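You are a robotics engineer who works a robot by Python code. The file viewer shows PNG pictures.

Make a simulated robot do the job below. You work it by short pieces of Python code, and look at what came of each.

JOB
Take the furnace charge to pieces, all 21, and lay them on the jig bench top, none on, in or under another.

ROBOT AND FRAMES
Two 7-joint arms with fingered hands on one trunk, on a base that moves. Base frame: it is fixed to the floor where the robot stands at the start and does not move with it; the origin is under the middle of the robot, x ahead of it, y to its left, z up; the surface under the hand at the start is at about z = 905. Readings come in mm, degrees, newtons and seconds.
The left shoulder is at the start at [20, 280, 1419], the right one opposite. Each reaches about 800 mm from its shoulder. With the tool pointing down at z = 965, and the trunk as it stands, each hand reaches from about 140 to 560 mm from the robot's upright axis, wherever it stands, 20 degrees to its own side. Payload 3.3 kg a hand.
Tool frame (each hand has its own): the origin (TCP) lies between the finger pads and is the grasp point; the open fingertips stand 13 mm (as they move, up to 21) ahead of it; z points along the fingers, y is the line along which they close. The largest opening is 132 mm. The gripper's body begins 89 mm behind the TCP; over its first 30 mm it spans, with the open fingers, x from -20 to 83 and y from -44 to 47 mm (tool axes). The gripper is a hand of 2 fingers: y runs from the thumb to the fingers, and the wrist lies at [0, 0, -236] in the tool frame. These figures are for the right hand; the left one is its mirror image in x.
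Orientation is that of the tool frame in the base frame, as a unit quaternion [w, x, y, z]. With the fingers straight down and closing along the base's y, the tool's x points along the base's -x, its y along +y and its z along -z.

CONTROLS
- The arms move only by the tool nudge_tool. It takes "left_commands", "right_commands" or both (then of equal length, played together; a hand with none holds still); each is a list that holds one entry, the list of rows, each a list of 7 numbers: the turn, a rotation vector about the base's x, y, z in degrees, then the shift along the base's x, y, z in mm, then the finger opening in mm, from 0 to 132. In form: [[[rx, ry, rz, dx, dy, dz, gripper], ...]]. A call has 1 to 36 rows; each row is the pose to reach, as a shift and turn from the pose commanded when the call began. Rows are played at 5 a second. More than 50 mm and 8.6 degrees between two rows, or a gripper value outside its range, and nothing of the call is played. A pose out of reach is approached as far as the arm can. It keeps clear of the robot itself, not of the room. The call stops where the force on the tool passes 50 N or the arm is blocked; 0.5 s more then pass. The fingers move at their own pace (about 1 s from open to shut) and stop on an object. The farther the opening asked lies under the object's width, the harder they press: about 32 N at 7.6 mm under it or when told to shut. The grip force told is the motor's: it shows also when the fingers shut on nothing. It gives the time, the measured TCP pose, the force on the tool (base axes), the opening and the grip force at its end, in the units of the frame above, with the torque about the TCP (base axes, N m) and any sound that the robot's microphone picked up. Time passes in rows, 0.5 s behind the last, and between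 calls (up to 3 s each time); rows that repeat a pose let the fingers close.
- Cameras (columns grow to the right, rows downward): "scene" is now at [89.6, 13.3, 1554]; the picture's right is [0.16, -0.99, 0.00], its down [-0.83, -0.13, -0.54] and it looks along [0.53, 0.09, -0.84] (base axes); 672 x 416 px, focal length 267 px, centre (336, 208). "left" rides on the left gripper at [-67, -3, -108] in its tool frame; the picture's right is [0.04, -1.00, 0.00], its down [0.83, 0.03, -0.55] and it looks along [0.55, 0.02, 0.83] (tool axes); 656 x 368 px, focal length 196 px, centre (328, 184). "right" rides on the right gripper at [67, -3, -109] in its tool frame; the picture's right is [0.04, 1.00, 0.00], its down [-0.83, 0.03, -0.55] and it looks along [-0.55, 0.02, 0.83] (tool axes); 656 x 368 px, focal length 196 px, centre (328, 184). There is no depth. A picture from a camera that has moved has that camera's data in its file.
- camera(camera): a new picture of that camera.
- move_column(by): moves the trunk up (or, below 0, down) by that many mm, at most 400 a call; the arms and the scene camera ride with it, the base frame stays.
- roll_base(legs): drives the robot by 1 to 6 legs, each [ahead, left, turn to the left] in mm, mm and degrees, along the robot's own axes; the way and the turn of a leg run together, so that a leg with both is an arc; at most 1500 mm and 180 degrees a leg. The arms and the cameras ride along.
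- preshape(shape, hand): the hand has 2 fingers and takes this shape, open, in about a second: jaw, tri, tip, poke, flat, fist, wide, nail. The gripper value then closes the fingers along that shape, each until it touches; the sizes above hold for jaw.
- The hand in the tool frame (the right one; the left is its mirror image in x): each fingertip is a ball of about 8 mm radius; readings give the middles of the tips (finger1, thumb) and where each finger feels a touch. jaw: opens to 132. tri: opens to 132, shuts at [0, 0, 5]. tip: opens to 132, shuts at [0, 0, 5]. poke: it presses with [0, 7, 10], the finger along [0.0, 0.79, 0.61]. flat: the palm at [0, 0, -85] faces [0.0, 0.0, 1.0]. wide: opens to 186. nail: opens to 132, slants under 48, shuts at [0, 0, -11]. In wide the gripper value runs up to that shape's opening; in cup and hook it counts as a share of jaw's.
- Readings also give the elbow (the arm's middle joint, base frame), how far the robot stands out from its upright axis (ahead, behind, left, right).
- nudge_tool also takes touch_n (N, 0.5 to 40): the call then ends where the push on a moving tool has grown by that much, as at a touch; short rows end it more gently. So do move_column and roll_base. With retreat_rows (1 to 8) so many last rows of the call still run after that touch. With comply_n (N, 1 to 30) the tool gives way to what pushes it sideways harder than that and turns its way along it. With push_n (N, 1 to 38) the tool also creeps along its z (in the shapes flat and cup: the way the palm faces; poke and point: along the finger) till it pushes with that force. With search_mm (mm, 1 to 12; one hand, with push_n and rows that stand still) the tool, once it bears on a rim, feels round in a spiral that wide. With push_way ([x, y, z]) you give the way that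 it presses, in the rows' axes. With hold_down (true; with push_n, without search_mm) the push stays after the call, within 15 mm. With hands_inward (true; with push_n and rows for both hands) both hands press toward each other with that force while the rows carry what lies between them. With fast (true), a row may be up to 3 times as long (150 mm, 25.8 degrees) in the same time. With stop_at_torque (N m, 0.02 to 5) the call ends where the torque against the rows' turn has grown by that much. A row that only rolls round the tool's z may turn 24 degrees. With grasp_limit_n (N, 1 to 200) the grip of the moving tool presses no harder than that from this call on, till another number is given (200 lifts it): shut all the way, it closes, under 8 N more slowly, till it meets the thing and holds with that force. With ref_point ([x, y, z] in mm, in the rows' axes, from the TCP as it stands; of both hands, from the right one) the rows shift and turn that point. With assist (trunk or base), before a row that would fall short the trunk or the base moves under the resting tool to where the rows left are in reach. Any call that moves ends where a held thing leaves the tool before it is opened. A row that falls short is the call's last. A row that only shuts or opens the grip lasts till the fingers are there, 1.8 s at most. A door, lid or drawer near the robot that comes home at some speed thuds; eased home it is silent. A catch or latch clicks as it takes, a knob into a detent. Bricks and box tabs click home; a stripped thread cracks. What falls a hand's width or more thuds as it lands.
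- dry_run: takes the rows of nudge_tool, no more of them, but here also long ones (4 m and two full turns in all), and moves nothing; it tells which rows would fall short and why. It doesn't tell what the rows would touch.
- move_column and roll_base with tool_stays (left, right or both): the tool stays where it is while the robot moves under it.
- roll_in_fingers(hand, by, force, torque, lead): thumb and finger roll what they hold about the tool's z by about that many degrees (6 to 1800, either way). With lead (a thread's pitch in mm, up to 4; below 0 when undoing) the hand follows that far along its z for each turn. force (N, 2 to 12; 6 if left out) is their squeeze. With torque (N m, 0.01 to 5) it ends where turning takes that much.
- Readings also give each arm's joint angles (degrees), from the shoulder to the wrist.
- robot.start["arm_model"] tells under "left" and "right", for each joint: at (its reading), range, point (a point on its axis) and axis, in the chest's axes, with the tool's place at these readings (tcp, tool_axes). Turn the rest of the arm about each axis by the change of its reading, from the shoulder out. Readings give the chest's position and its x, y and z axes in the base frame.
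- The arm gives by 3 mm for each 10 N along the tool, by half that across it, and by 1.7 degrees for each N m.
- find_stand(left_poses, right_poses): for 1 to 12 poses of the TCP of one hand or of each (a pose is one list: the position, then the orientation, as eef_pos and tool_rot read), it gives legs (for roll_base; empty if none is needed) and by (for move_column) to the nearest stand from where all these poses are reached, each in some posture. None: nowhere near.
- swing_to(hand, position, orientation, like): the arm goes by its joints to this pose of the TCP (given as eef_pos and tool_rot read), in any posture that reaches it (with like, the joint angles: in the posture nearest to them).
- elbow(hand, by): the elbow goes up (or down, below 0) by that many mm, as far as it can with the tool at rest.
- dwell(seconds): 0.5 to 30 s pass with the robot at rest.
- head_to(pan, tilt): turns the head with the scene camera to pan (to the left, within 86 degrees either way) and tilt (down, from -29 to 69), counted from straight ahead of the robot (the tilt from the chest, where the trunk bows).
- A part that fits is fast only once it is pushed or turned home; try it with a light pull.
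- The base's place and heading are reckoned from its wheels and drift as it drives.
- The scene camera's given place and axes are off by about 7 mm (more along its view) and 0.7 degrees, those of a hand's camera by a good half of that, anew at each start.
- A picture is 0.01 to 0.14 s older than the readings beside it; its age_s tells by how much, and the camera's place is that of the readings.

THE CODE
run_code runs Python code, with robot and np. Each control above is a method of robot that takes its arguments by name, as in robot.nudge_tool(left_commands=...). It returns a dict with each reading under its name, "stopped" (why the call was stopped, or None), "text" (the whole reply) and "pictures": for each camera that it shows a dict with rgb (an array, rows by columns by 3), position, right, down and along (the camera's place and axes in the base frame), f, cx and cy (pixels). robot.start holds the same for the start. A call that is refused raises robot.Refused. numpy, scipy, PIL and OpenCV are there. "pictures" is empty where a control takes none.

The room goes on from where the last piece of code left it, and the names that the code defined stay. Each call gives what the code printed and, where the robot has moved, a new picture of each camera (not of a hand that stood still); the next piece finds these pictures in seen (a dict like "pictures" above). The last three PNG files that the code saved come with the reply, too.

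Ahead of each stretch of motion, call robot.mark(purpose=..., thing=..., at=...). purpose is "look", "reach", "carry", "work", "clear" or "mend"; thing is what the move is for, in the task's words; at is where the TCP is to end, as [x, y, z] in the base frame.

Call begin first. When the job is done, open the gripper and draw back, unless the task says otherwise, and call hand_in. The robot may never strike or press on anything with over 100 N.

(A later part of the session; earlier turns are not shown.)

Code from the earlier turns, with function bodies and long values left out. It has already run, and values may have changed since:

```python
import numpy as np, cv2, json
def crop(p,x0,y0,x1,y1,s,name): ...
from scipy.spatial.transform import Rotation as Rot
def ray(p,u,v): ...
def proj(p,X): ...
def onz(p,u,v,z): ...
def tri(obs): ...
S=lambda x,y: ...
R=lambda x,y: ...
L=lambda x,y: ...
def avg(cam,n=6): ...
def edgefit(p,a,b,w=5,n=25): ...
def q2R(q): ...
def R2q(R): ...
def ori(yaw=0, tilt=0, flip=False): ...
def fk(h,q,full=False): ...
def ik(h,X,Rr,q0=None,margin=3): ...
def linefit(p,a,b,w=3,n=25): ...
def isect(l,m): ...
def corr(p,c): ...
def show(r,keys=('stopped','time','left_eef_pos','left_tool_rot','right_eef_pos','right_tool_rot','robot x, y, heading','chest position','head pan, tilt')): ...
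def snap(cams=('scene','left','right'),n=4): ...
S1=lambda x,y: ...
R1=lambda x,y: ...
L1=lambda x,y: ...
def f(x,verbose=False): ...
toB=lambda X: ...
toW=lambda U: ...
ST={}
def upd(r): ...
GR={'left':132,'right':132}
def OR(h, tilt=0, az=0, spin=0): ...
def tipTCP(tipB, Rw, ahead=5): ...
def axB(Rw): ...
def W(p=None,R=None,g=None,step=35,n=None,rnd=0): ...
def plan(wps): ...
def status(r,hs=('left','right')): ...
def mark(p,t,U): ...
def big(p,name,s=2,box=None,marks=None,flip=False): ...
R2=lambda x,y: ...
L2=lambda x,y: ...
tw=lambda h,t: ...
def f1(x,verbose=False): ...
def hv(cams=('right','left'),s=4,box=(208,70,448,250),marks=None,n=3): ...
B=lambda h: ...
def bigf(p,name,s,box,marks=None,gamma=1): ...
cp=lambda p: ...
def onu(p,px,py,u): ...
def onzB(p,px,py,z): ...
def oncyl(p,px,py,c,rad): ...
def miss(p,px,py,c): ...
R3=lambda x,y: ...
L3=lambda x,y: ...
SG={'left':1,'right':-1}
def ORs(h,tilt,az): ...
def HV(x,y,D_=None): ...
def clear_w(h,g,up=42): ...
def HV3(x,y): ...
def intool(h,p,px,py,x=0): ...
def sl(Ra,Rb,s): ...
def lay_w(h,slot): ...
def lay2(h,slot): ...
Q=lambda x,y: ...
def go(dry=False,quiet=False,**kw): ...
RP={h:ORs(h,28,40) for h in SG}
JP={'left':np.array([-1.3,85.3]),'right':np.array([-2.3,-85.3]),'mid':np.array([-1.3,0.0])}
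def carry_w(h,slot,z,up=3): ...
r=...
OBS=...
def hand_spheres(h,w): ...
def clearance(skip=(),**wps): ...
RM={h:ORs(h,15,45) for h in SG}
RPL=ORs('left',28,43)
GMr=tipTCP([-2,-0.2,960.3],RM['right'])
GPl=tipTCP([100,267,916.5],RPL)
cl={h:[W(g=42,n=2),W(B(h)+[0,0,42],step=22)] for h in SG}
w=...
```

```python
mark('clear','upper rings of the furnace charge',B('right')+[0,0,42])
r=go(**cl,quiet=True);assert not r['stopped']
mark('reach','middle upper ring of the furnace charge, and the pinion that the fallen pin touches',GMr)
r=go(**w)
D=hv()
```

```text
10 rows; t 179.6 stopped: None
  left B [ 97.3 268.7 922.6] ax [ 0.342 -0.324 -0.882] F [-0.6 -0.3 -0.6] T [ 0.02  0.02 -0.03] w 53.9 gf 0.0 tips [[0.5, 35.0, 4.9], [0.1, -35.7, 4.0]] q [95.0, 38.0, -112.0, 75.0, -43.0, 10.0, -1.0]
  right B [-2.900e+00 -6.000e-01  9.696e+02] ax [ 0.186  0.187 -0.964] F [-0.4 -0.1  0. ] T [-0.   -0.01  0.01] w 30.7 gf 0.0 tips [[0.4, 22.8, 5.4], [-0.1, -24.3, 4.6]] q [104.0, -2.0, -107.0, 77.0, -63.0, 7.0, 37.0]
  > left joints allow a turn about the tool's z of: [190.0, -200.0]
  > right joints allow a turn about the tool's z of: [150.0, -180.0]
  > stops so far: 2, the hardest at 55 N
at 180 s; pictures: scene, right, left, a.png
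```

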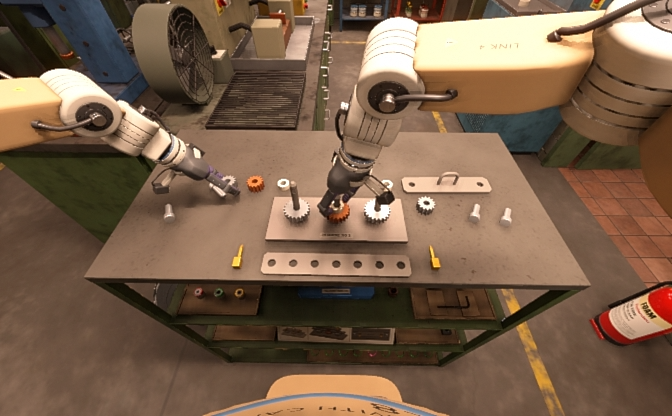

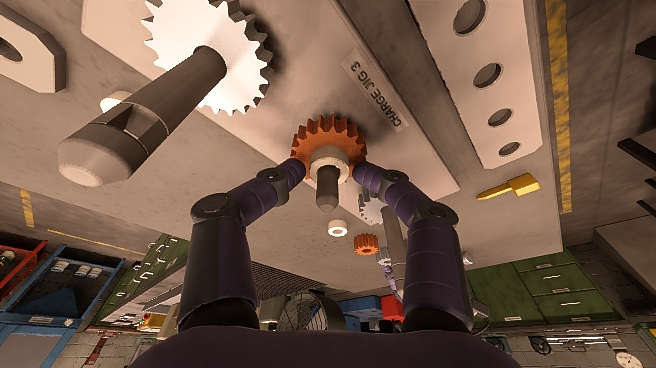

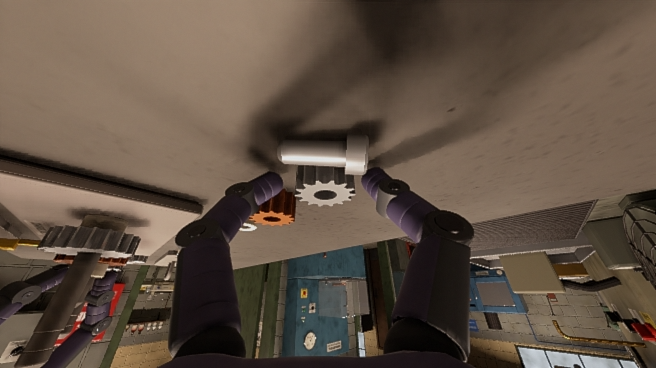

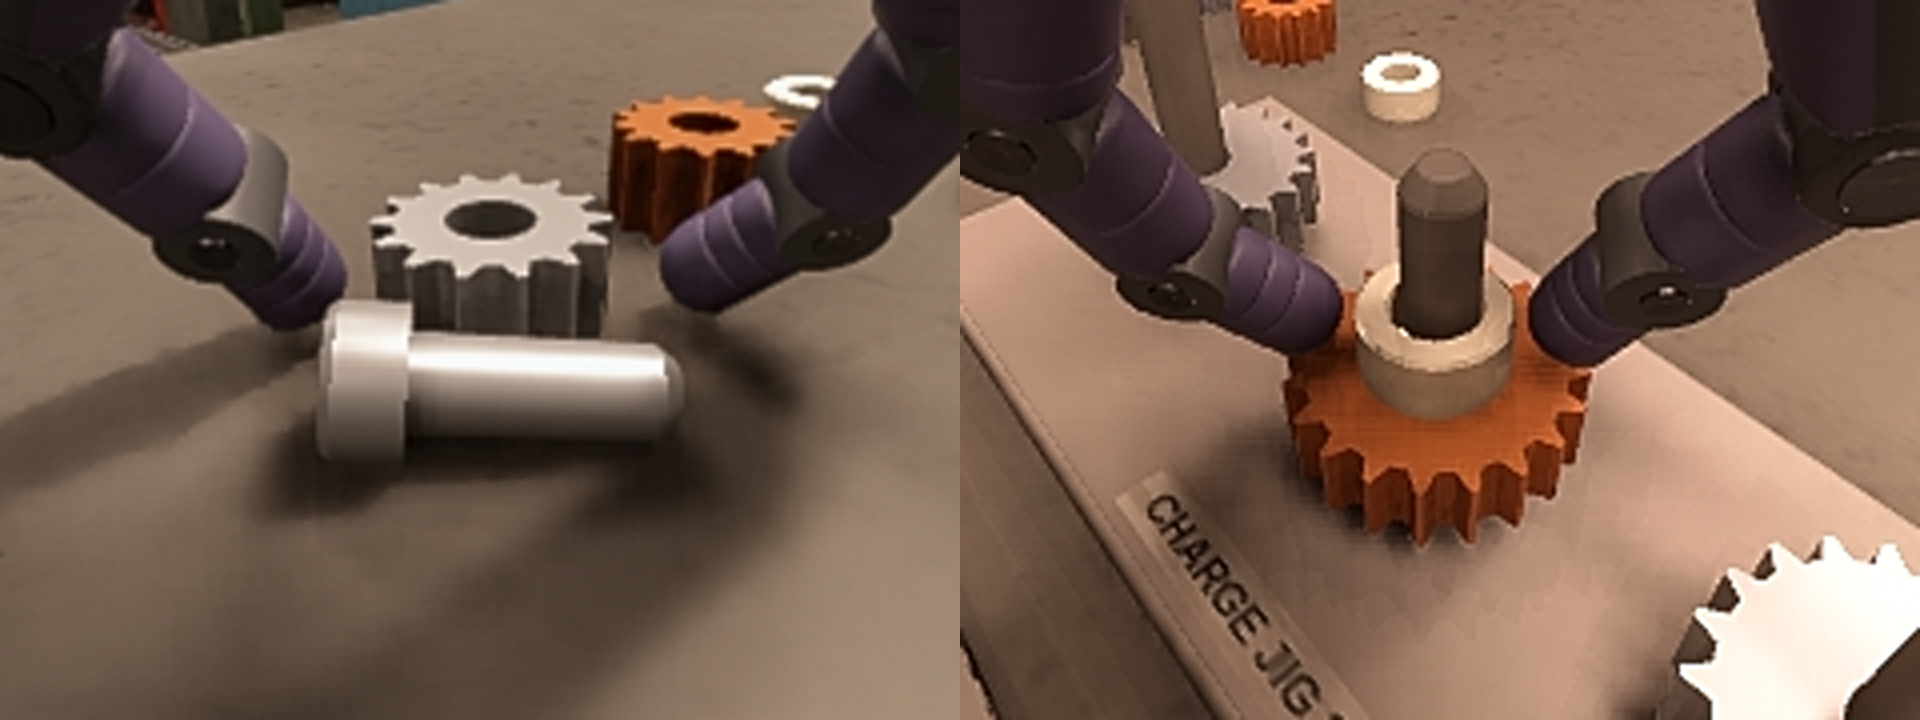

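```python
mark('reach','middle upper ring of the furnace charge, and the pinion that the fallen pin touches',GMr)
r=go(left=[W(B('left')+[1.4,1.2,-0.3],g=48,n=1),W(g=44),W(g=0),W(n=4)],right=[W(GMr,n=1),W(n=1),W(g=0),W(n=4)],grasp_limit_n=10)
D=hv()
pl,pr=B('left'),B('right')
w={'left':[W(pl+[2,-2,5],n=2),W(pl+[3,-3,40],n=4),W([106,315,965],ORs('left',28,34),rnd=1),W([108,362,960],ORs('left',28,25),rnd=1),W([108,368,945]),W([108,368,pl[2]+8],step=18),W([108,368,pl[2]],step=4)],
   'right':[W(pr+[0,0,8],n=2),W(pr+[0,0,56],n=4),W([-65,-60,1028],rnd=1),W([-72,-260,1000],rnd=1),W([-62,-412,962],rnd=1),W([-62,-415,928],step=18),W([-62,-415,919.8],step=4)]}
clearance(skip=('pinionL','gearM'),**w);rr=go(dry=True,**w)
```

```text
7 rows; t 181.9 stopped: None
  left B [100.8 270.2 920. ] ax [ 0.342 -0.324 -0.882] F [-0.5  0.7  0. ] T [-0.02 -0.03  0.02] w 34.9 gf 10.3 tips [[0.2, 25.5, 4.8], [-0.2, -24.5, 4.4]] q [95.0, 38.0, -113.0, 74.0, -43.0, 10.0, -1.0]
  right B [-2.200e+00 -8.000e-01  9.659e+02] ax [ 0.185  0.185 -0.965] F [ 1.  -0.7  2.7] T [-0.09 -0.05 -0.04] w 23.8 gf 10.3 tips [[0.3, 17.8, 5.7], [-0.6, -20.9, 4.5]] q [103.0, -2.0, -107.0, 77.0, -63.0, 7.0, 37.0]
  > left_mean force: [0.0, 0.21, 0.14]
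  > left_touch: [[0.2, 19.1, 4.7], [1.1, -19.1, 4.4]]
  > right_mean force: [0.7, -0.53, 2.36]
  > right_touch: [[-1.2, 12.7, 5.4], [0.2, -17.2, 7.0]]
  > left joints allow a turn about the tool's z of: [190.0, -200.0]
  > right joints allow a turn about the tool's z of: [150.0, -180.0]
  > stops so far: 2, the hardest at 55 N
clearance {'left': (np.float64(7.3), 'pF1', 1, 20), 'right': (np.float64(4.8), 'postM', 1, 17)}
25 rows; every row is in reach
at 182 s; pictures: scene, right, left, a.png
```

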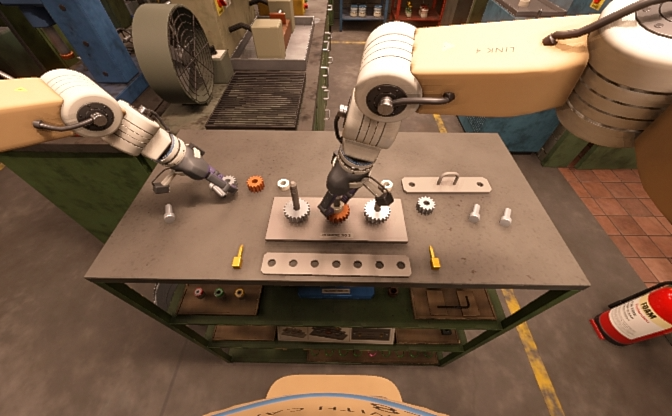

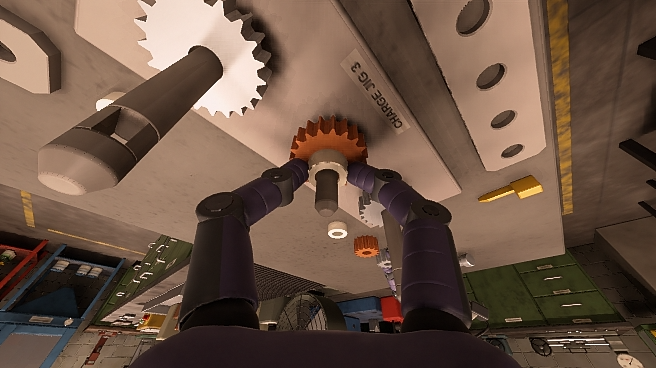

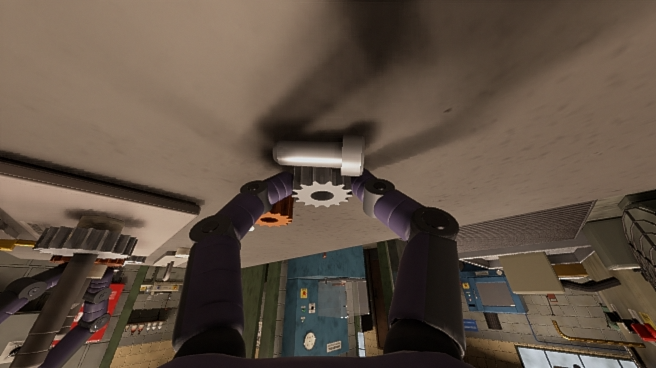

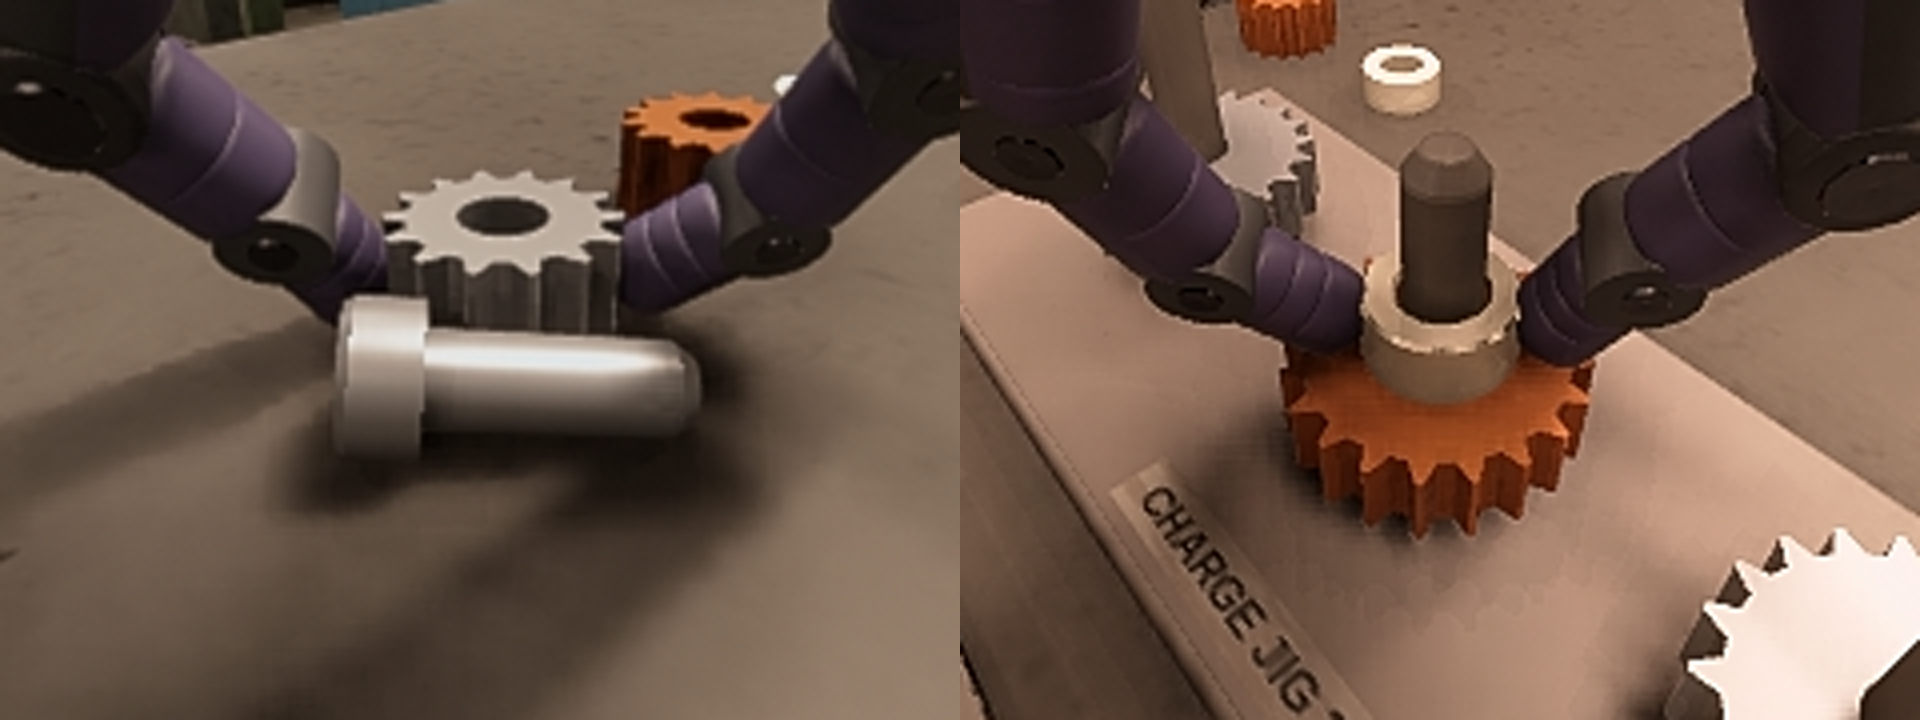

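```python
mark('carry','middle upper ring of the furnace charge, and the pinion that the fallen pin touches',[-62,-415,920])
r=go(**w)
D=hv()
```

```text
25 rows; t 187.9 stopped: None
  left B [106.8 365.9 921. ] ax [ 0.423 -0.202 -0.883] F [-0.3  0.7 -1.2] T [ 0.01 -0.01 -0.04] w 34.9 gf 9.6 tips [[0.2, 25.5, 4.8], [-0.2, -24.5, 4.4]] q [93.0, 46.0, -110.0, 72.0, -44.0, 6.0, 4.0]
  right B [ -62.4 -416.6  920.2] ax [ 0.183  0.183 -0.966] F [-0.1 -0.7 -0.2] T [ 0.03 -0.02 -0.03] w 23.5 gf 4.8 tips [[0.8, 18.6, 4.0], [-0.6, -20.9, 4.5]] q [101.0, 70.0, -112.0, 101.0, -62.0, 5.0, -13.0]
  > left_touch: [[-0.4, 19.1, 5.6], [0.9, -19.3, 5.6]]
  > right_touch: [[-0.5, 13.5, 5.4], [-0.9, -15.1, 6.3]]
  > left joints allow a turn about the tool's z of: [190.0, -190.0]
  > right joints allow a turn about the tool's z of: [190.0, -160.0]
  > stops so far: 2, the hardest at 55 N
at 188 s; pictures: scene, right, left, a.png
```

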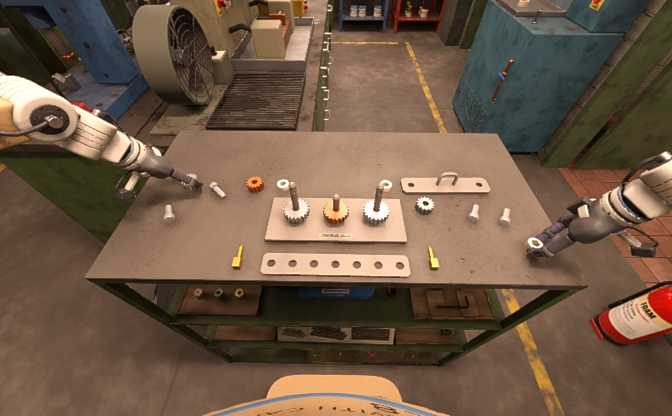

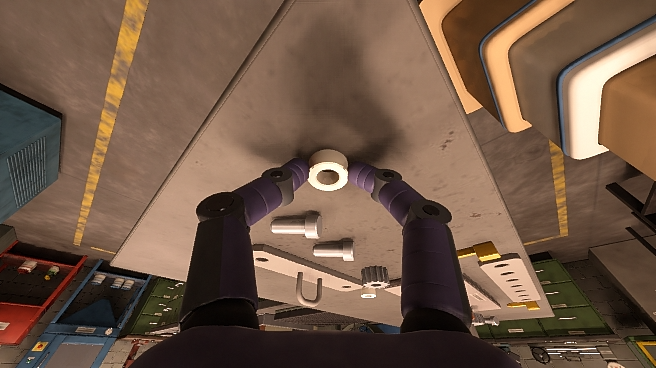

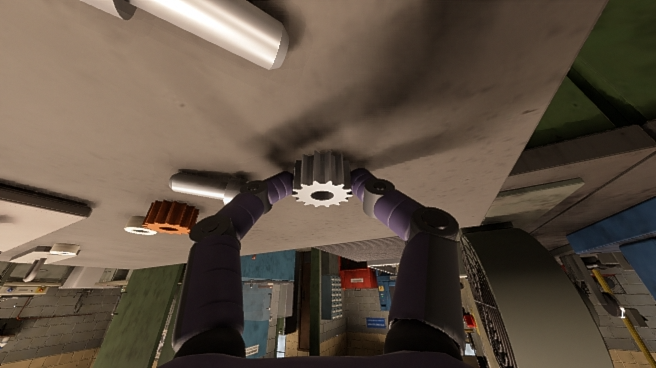

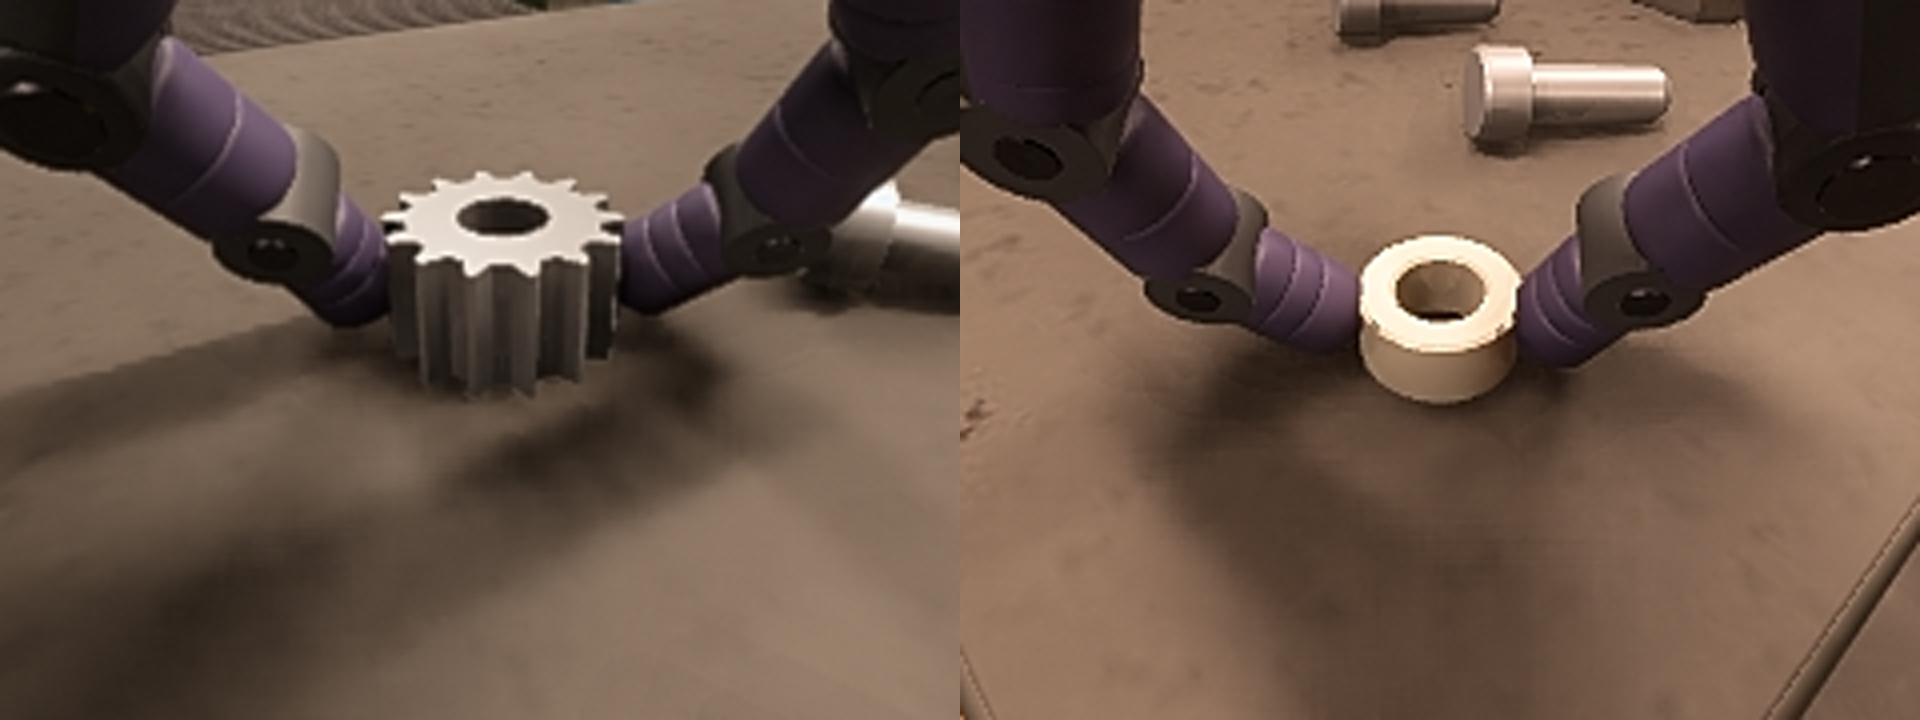

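```python
OBS['pinionL']=(109,366,20.5,927.5);OBS['ringM1']=(-61,-415,14,920)
cl={'left':[W(B('left')+[0,0,-0.7],n=1),W(g=54,n=2),W(B('left')+[-6,3,42],step=22)],'right':[W(B('right')+[0,0,-0.5],n=1),W(g=42,n=2),W(B('right')+[-3,-3,42],step=22)]}
G={h:tipTCP(np.r_[JP[h],942.7],RP[h]) for h in SG}
w={h:[W([-15,200*SG[h],1000] if h=='left' else [-48,-230,995],sl(ST[h]['R'],RP[h],.7),62,rnd=1),W(G[h]-axB(RP[h])*50,RP[h],68,rnd=1),W(G[h]+[0,0,4],step=16),W(G[h],n=1)] for h in SG}
c=clearance(skip=('pinionL','ringM1','gearL','gearR'),**{h:cl[h]+w[h] for h in SG});r=go(dry=True,**{h:cl[h]+w[h] for h in SG})
if 'every row' in r['text'] and min(v[0] for v in c.values())>3:
    mark('clear','middle upper ring and pinion of the furnace charge',B('right')+[0,0,42])
    r=go(**cl,quiet=True);assert not r['stopped']
    mark('reach','outer gears of the furnace charge',G['right'])
    r=go(**w)
D=hv()
```

```text
clearance {'left': (np.float64(6.8), 'pF1', 3, 4), 'right': (np.float64(24.2), 'gearM', 19, 0)}
19 rows; every row is in reach
14 rows; t 194.0 stopped: None
  left B [ -4.3  87.9 948.2] ax [ 0.36  -0.298 -0.884] F [ 0.1 -0.   0.4] T [ 0.02 -0.03  0.  ] w 67.1 gf 0.1 tips [[-0.2, 41.9, 5.0], [-0.2, -42.3, 5.4]] q [98.0, 22.0, -106.0, 105.0, -54.0, -16.0, 40.0]
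  right B [ -4.5 -84.6 949.3] ax [ 0.351  0.305 -0.885] F [-0.1 -0.2 -0.2] T [ 0.02 -0.01  0.02] w 67.1 gf 0.0 tips [[0.7, 42.0, 5.4], [-0.4, -42.4, 3.9]] q [97.0, 24.0, -105.0, 106.0, -55.0, -16.0, 38.0]
  > left joints allow a turn about the tool's z of: [220.0, -140.0]
  > right joints allow a turn about the tool's z of: [140.0, -220.0]
  > stops so far: 2, the hardest at 55 N
at 194 s; pictures: scene, right, left, a.png
```

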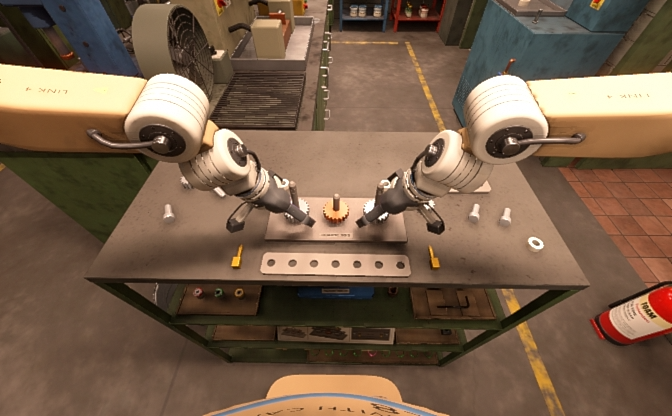

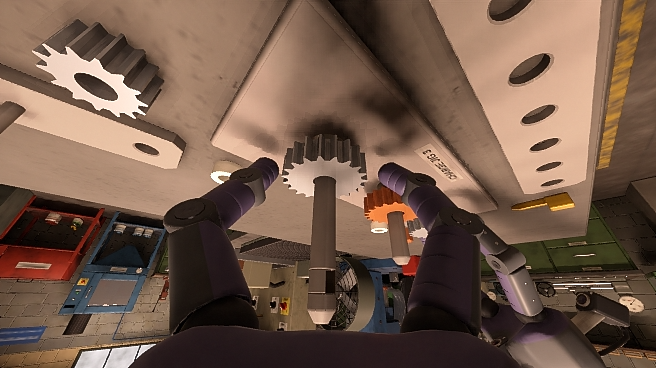

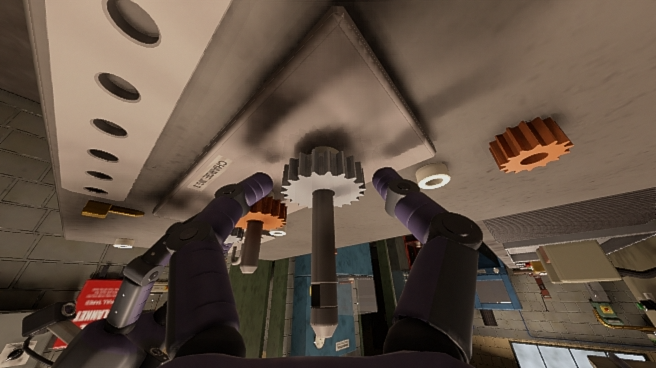

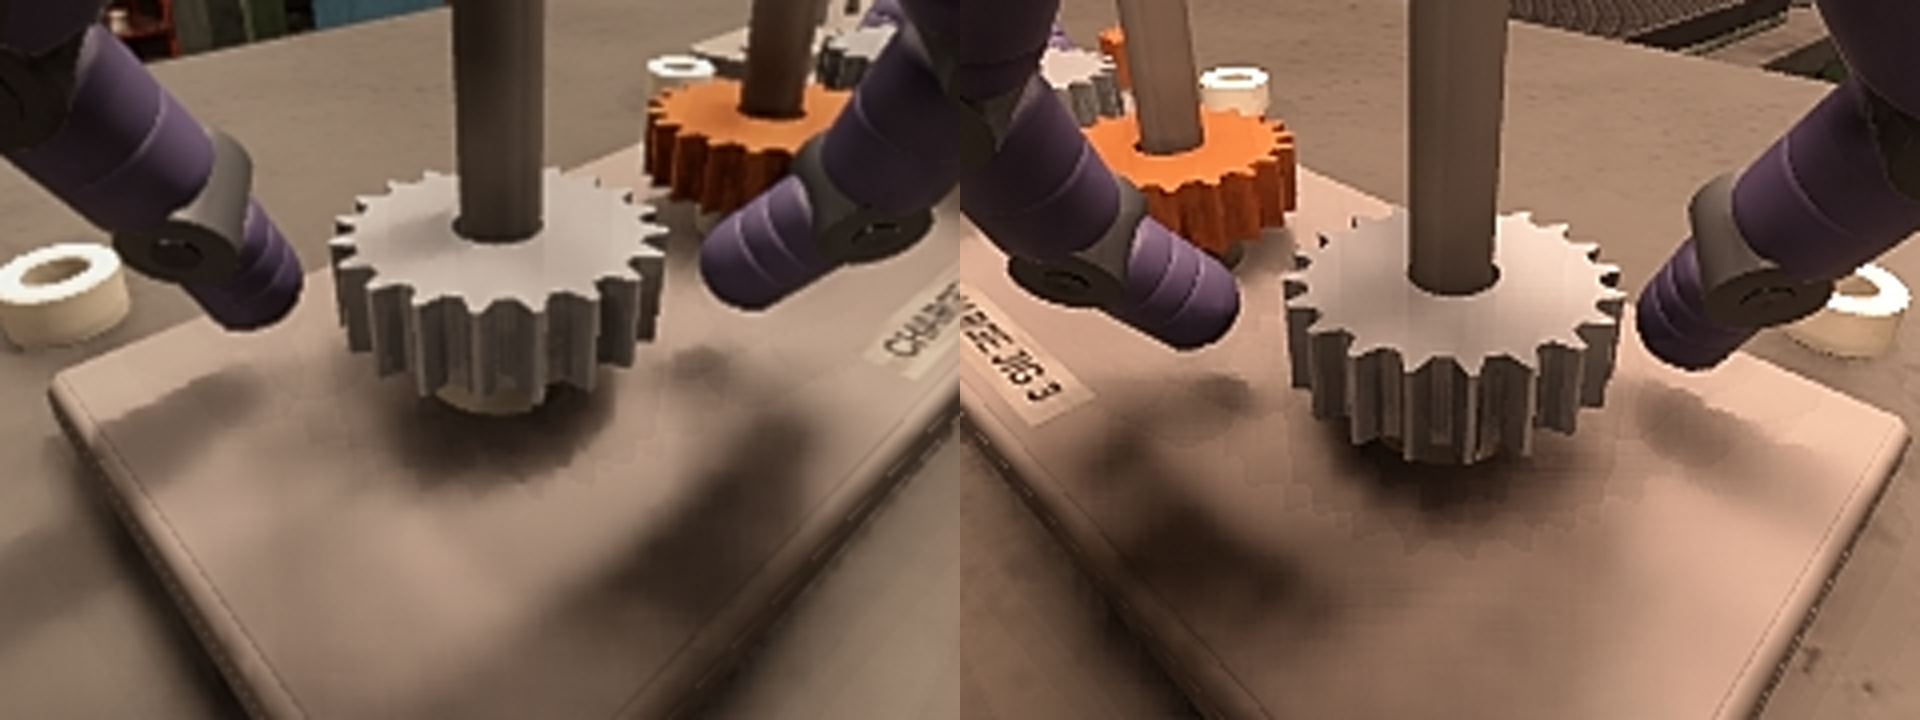

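```python
print({h:B(h).round(1) for h in SG},G)
mark('reach','outer gears of the furnace charge',G['right'])
r=go(left=[W(B('left')+[0.5,0.2,-1.2],g=62,n=1),W(g=58),W(g=0),W(n=3)],right=[W(B('right')+[1.7,-2,-1.8],g=62,n=1),W(g=58),W(g=0),W(n=3)],grasp_limit_n=13)
D=hv()
```

```text
{'left': array([ -3.6,  87.2, 947.6]), 'right': array([ -4.2, -85.9, 948. ])} {'left': array([ -3.09818041,  86.80885252, 947.11473796]), 'right': array([ -4.09818041, -86.80885252, 947.11473796])}
6 rows; t 196.0 stopped: None
  left B [ -4.2  87.7 946. ] ax [ 0.36  -0.298 -0.884] F [-0.4 -0.5 -0.7] T [ 0.06 -0.02  0.03] w 48.9 gf 12.8 tips [[0.5, 33.3, 5.6], [-0.1, -32.2, 3.2]] q [97.0, 22.0, -106.0, 105.0, -54.0, -16.0, 39.0]
  right B [ -2.3 -89.1 945.9] ax [ 0.353  0.303 -0.885] F [0.4 0.5 0.6] T [-0.08 -0.02  0.02] w 49.2 gf 13.6 tips [[0.4, 32.7, 4.8], [-0.2, -30.8, 4.1]] q [96.0, 24.0, -105.0, 105.0, -54.0, -16.0, 38.0]
  > left_mean force: [0.15, 0.07, -0.02]
  > left_touch: [[-0.1, 28.2, 5.1], [-0.2, -26.5, 4.9]]
  > right_mean force: [0.44, -0.31, -0.15]
  > right_touch: [[-0.1, 28.7, 5.2], [-0.1, -26.4, 3.9]]
  > left joints allow a turn about the tool's z of: [220.0, -140.0]
  > right joints allow a turn about the tool's z of: [140.0, -220.0]
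  > stops so far: 2, the hardest at 55 N
at 196 s; pictures: scene, right, left, a.png
```

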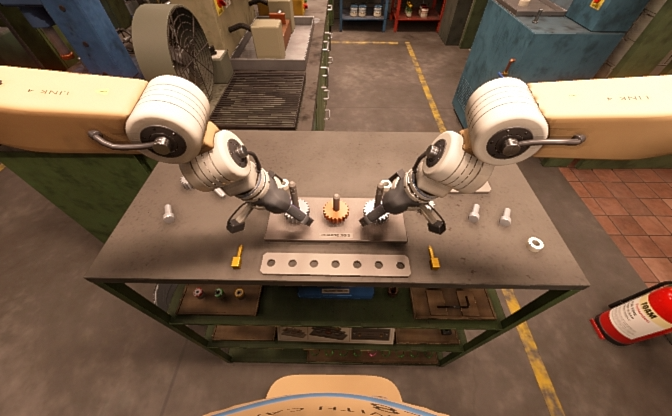

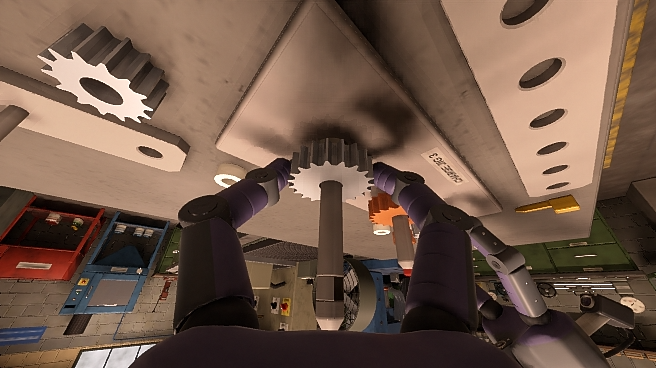

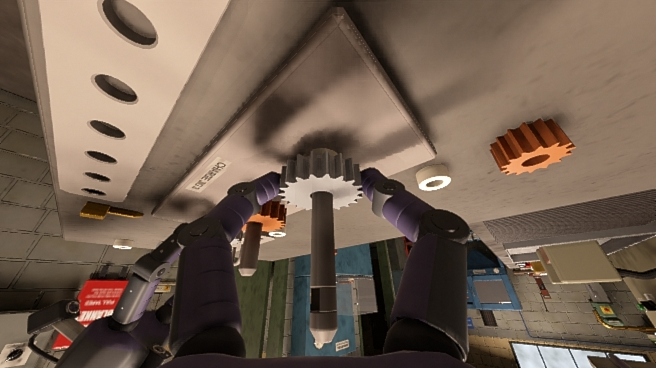

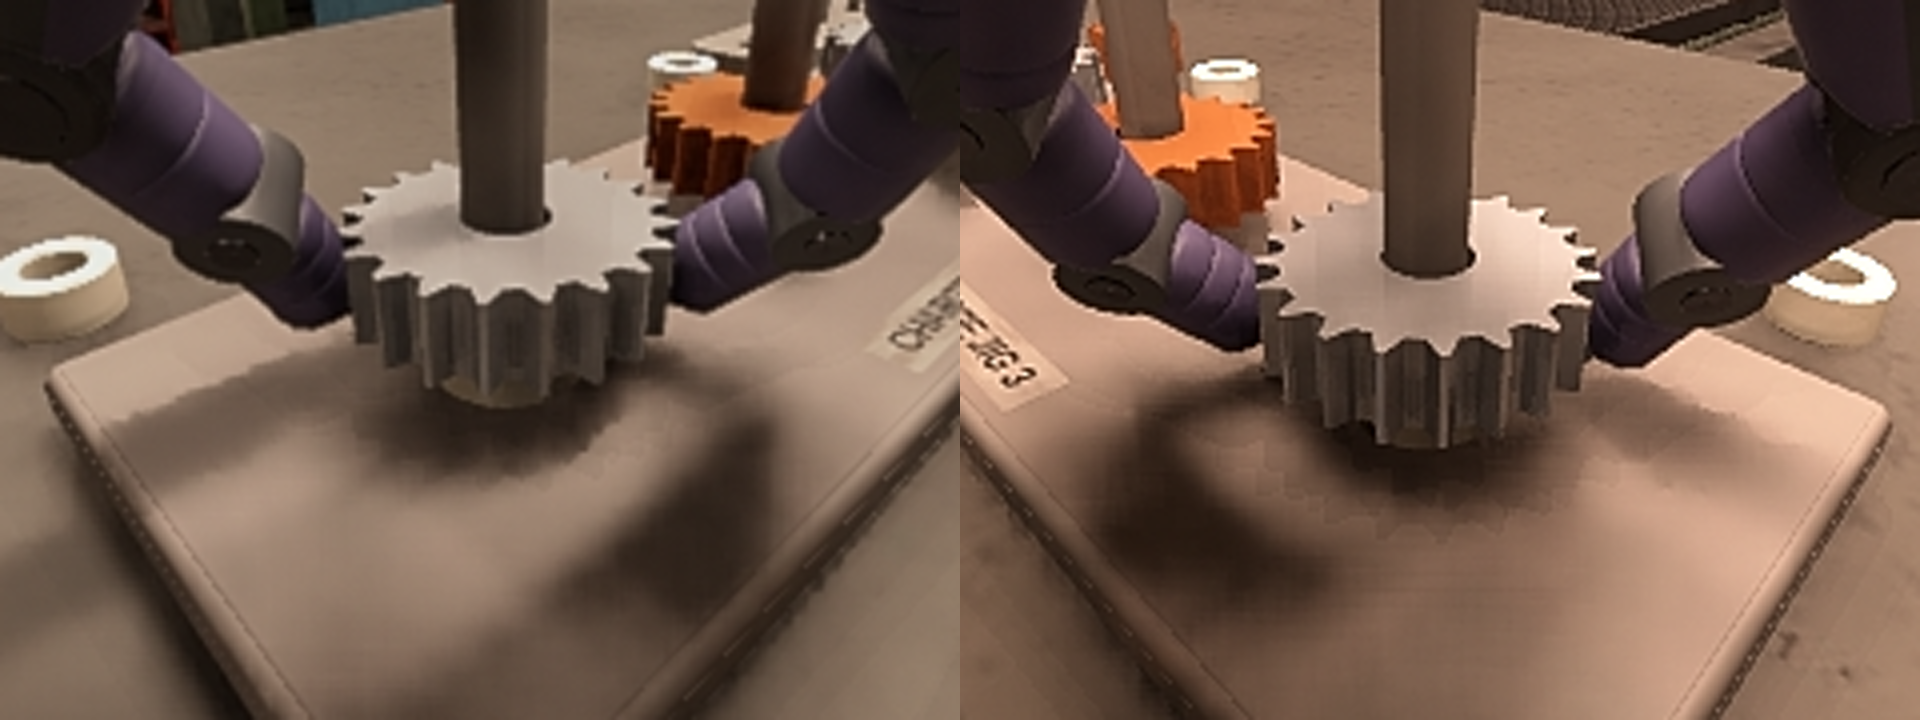

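```python
mark('carry','outer gears of the furnace charge',[-70,-275,920])
r=go(**{h:[W(B(h)+[0,0,8],step=4),W(B(h)+[0,0,104],step=12)] for h in SG})
D=hv()
w={'left':carry_w('left',(10,218),919.6),'right':carry_w('right',(-68,-275),919.6)}
ok=not r['stopped'] and all(44<ST[h]['w']<53 and -3.5<r[h+'_wrist_force'][2]<-0.7 for h in SG)
c=clearance(skip=('gearL','gearR'),**{h:w[h]+[W(g=68)] for h in SG});rr=go(dry=True,**w);print(ok)
```

```text
10 rows; t 198.6 stopped: None
  left B [  -3.3   87.2 1050.3] ax [ 0.36  -0.298 -0.884] F [ 0.3 -0.1 -2.6] T [0.   0.05 0.03] w 48.9 gf 12.9 tips [[0.5, 33.3, 5.6], [-0.1, -32.2, 3.2]] q [110.0, 23.0, -99.0, 107.0, -64.0, -3.0, 46.0]
  right B [  -3.8  -88.7 1048.7] ax [ 0.351  0.305 -0.885] F [ 0.2 -0.3 -2.5] T [-0.03 -0.02  0.03] w 48.8 gf 12.7 tips [[0.4, 32.7, 4.8], [-0.2, -30.8, 4.1]] q [110.0, 25.0, -98.0, 108.0, -64.0, -3.0, 45.0]
  > left_touch: [[-0.7, 27.6, 4.5], [0.1, -26.4, 4.9]]
  > right_touch: [[-0.1, 28.0, 5.3], [0.3, -26.2, 4.2]]
  > left joints allow a turn about the tool's z of: [230.0, -130.0]
  > right joints allow a turn about the tool's z of: [130.0, -230.0]
  > stops so far: 2, the hardest at 55 N
clearance {'left': (np.float64(14.7), 'pF3', 14, 21), 'right': (np.float64(19.5), 'postR', 1, 0)}
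13 rows; every row is in reach
True
at 199 s; pictures: scene, right, left, a.png
```

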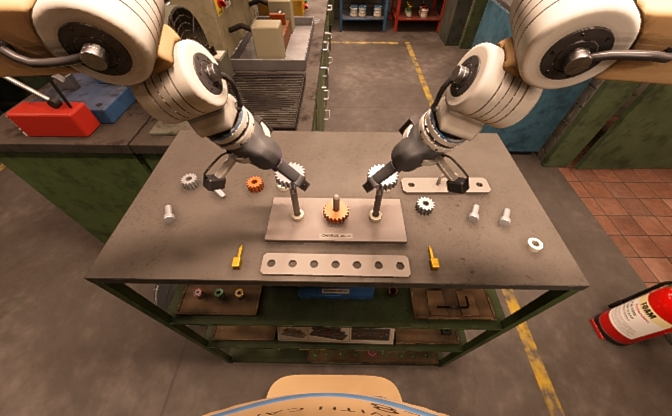

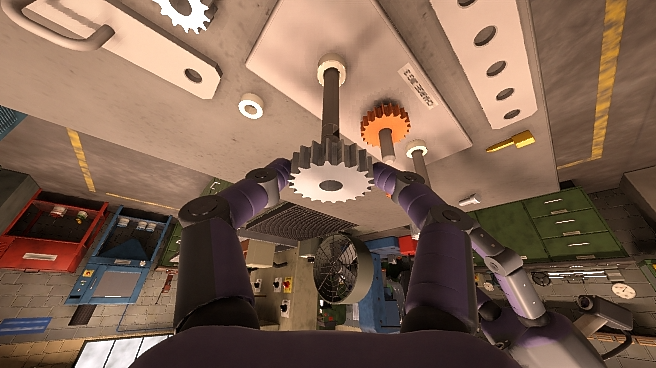

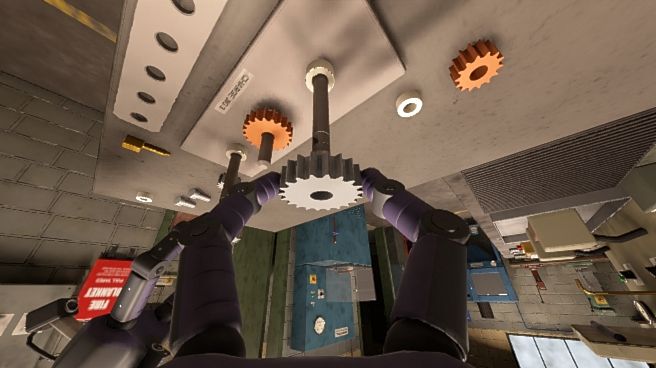

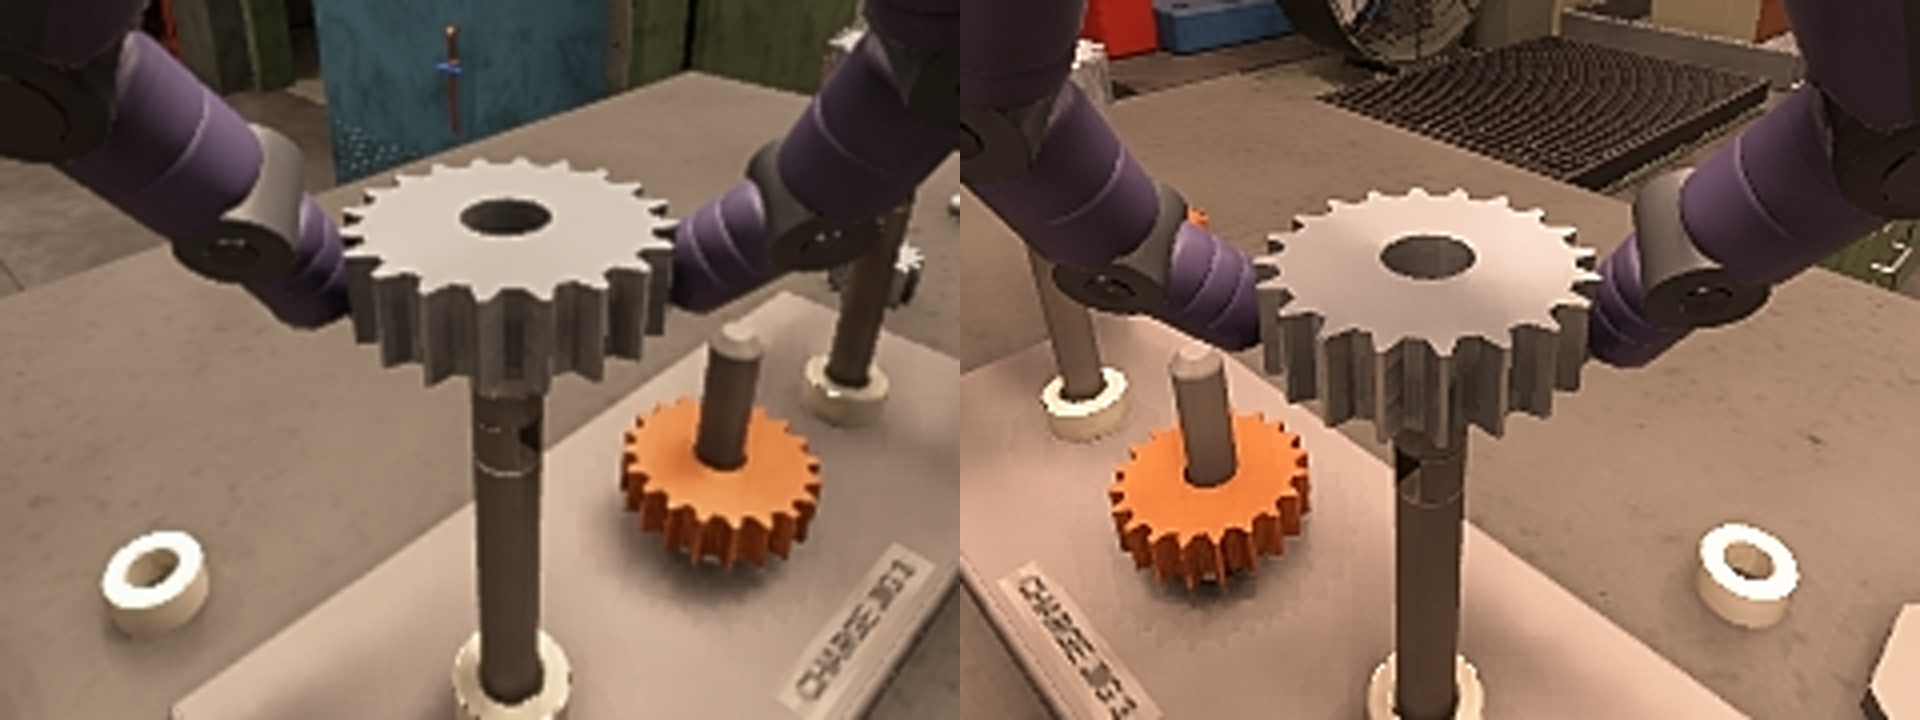

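```python
w={'left':carry_w('left',(10,218),919.3),'right':carry_w('right',(-68,-275),919.3)}
r=go(**w)
D=hv()
```

```text
13 rows; t 201.6 stopped: None
  left B [  9.7 218.1 920.4] ax [ 0.359 -0.3   -0.884] F [-0.  -0.1  0. ] T [-0.06  0.05 -0.02] w 48.9 gf 13.2 tips [[0.5, 33.3, 5.6], [-0.1, -32.2, 3.2]] q [95.0, 45.0, -109.0, 106.0, -47.0, -11.0, 17.0]
  right B [ -67.8 -274.6  919.6] ax [ 0.355  0.304 -0.884] F [-0.5 -0.7 -2.3] T [ 0.    0.04 -0.02] w 48.8 gf 13.1 tips [[0.4, 32.7, 4.8], [-0.2, -30.8, 4.1]] q [94.0, 65.0, -108.0, 124.0, -48.0, -15.0, 12.0]
  > left_touch: [[-1.6, 29.2, 6.0], [0.1, -26.0, 4.7]]
  > right_touch: [[-0.6, 28.4, 4.9], [0.0, -25.9, 3.5]]
  > left joints allow a turn about the tool's z of: [200.0, -160.0]
  > right joints allow a turn about the tool's z of: [160.0, -180.0]
  > stops so far: 2, the hardest at 55 N
at 202 s; pictures: scene, right, left, a.png
```

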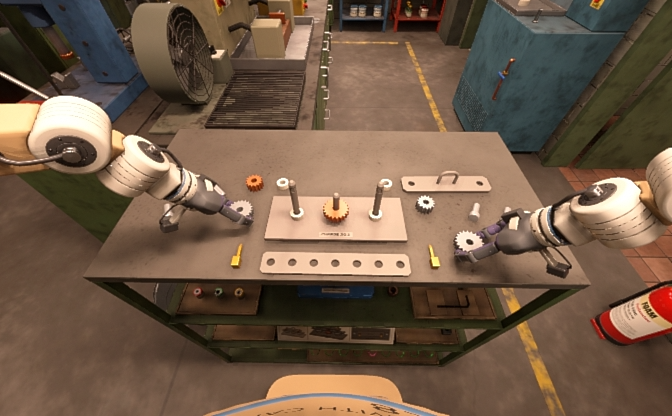

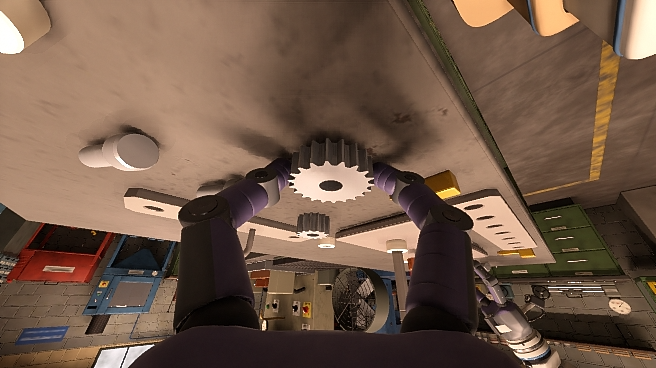

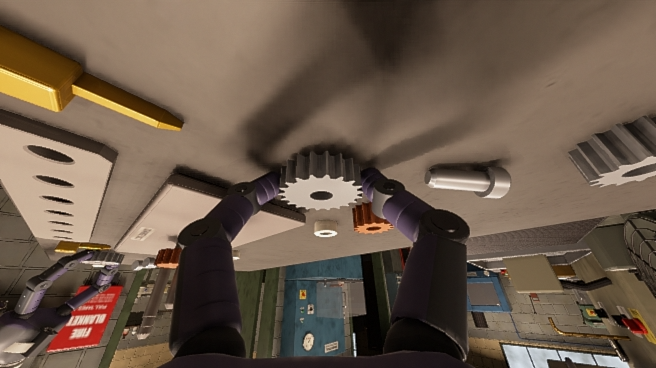

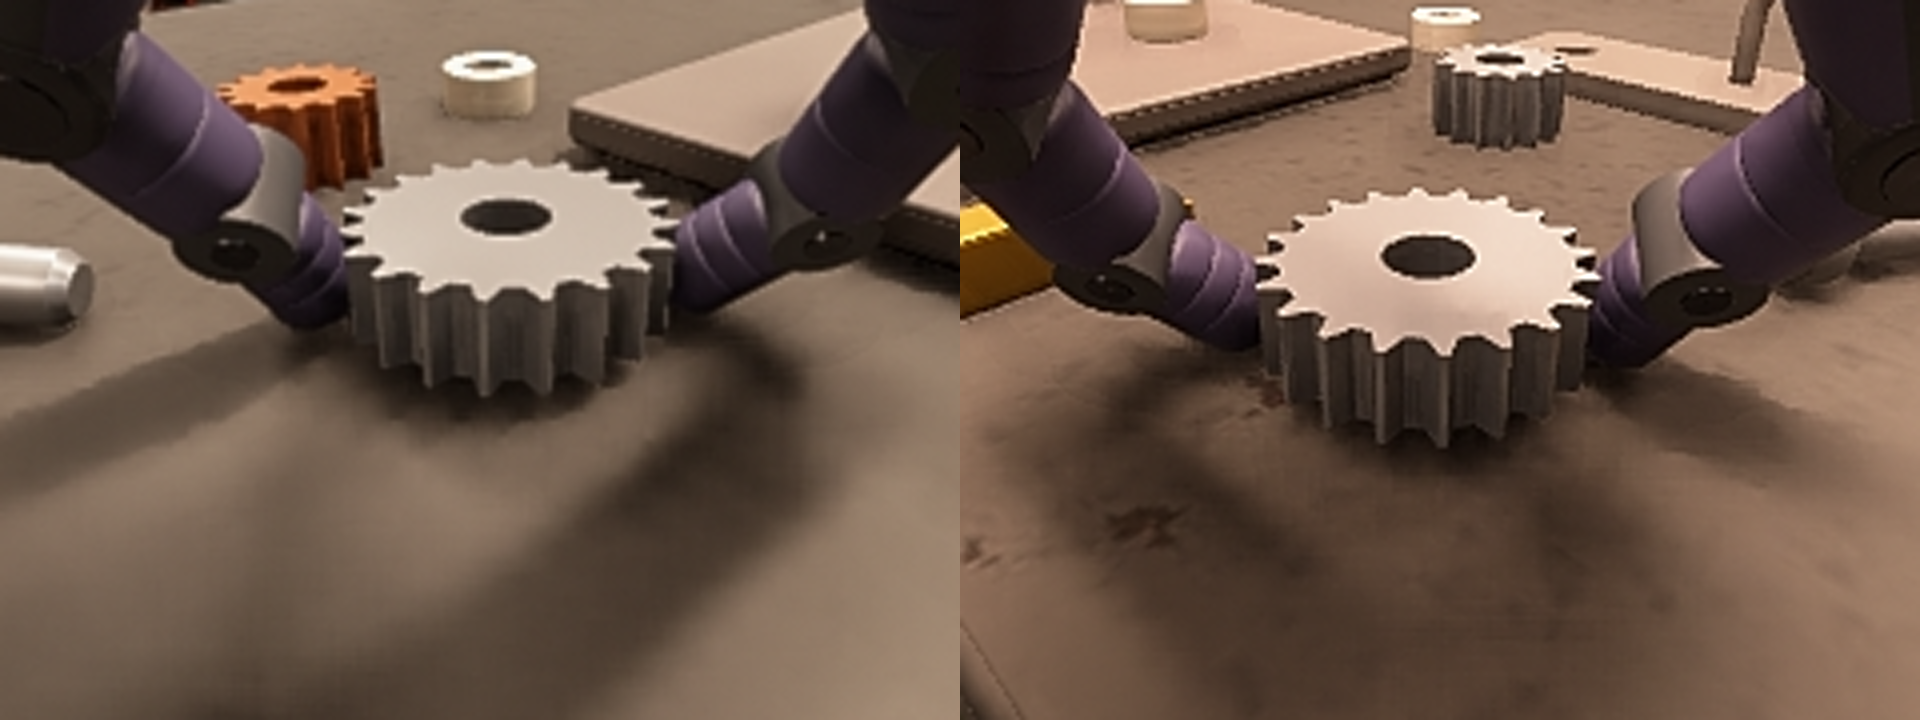

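```python
OBS['gearL']=(11.5,216.5,27,921.5);OBS['gearR']=(-66,-273.5,27,921.5)
cl={h:[W(B(h)+[0,0,0.5 if h=='left' else -0.3],g=56,n=1),W(g=68,n=2),W(B(h)+[-5,4*SG[h],42],step=22)] for h in SG}
JP={'left':np.array([-1.3,85.3]),'right':np.array([-2.0,-85.8])}
G={h:tipTCP(np.r_[JP[h],930.0],RP[h]) for h in SG}
w={h:[W([-22,165,980] if h=='left' else [-50,-190,980],None,52,rnd=1),W(G[h]-axB(RP[h])*45,RP[h],40,rnd=1),W(G[h]+[0,0,7],step=16),W(G[h]+[0,0,2],n=1)] for h in SG}
c=clearance(skip=('gearL','gearR'),**{h:cl[h]+w[h] for h in SG});r=go(dry=True,**{h:cl[h]+w[h] for h in SG})
if 'every row' in r['text'] and min(v[0] for v in c.values())>3:
    mark('clear','outer gears of the furnace charge',B('right')+[0,0,42])
    r=go(**cl,quiet=True);assert not r['stopped']
    mark('reach','lower rings of the furnace charge',G['right'])
    r=go(**w)
D=hv()
```

```text
clearance {'left': (np.float64(12.6), 'postL', 14, 0), 'right': (np.float64(12.4), 'postR', 15, 0)}
15 rows; every row is in reach
10 rows; t 206.4 stopped: None
  left B [ -4.2  87.6 937.2] ax [ 0.359 -0.3   -0.884] F [-0.6  0.3 -0.5] T [-0.03 -0.01  0.  ] w 38.9 gf 0.1 tips [[0.0, 28.0, 5.1], [0.3, -27.9, 4.7]] q [96.0, 22.0, -106.0, 104.0, -53.0, -17.0, 38.0]
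  right B [ -2.6 -87.6 936.8] ax [ 0.365  0.3   -0.882] F [ 1.2 -0.5  0.2] T [ 0.02  0.03 -0.02] w 41.4 gf 0.2 tips [[-0.6, 27.9, 4.7], [-0.5, -28.4, 3.5]] q [94.0, 24.0, -104.0, 105.0, -55.0, -18.0, 37.0]
  > left_touch: [[-5.2, 27.0, 14.9], -]
  > left joints allow a turn about the tool's z of: [220.0, -150.0]
  > right joints allow a turn about the tool's z of: [150.0, -220.0]
  > stops so far: 2, the hardest at 55 N
at 206 s; pictures: scene, right, left, a.png
```

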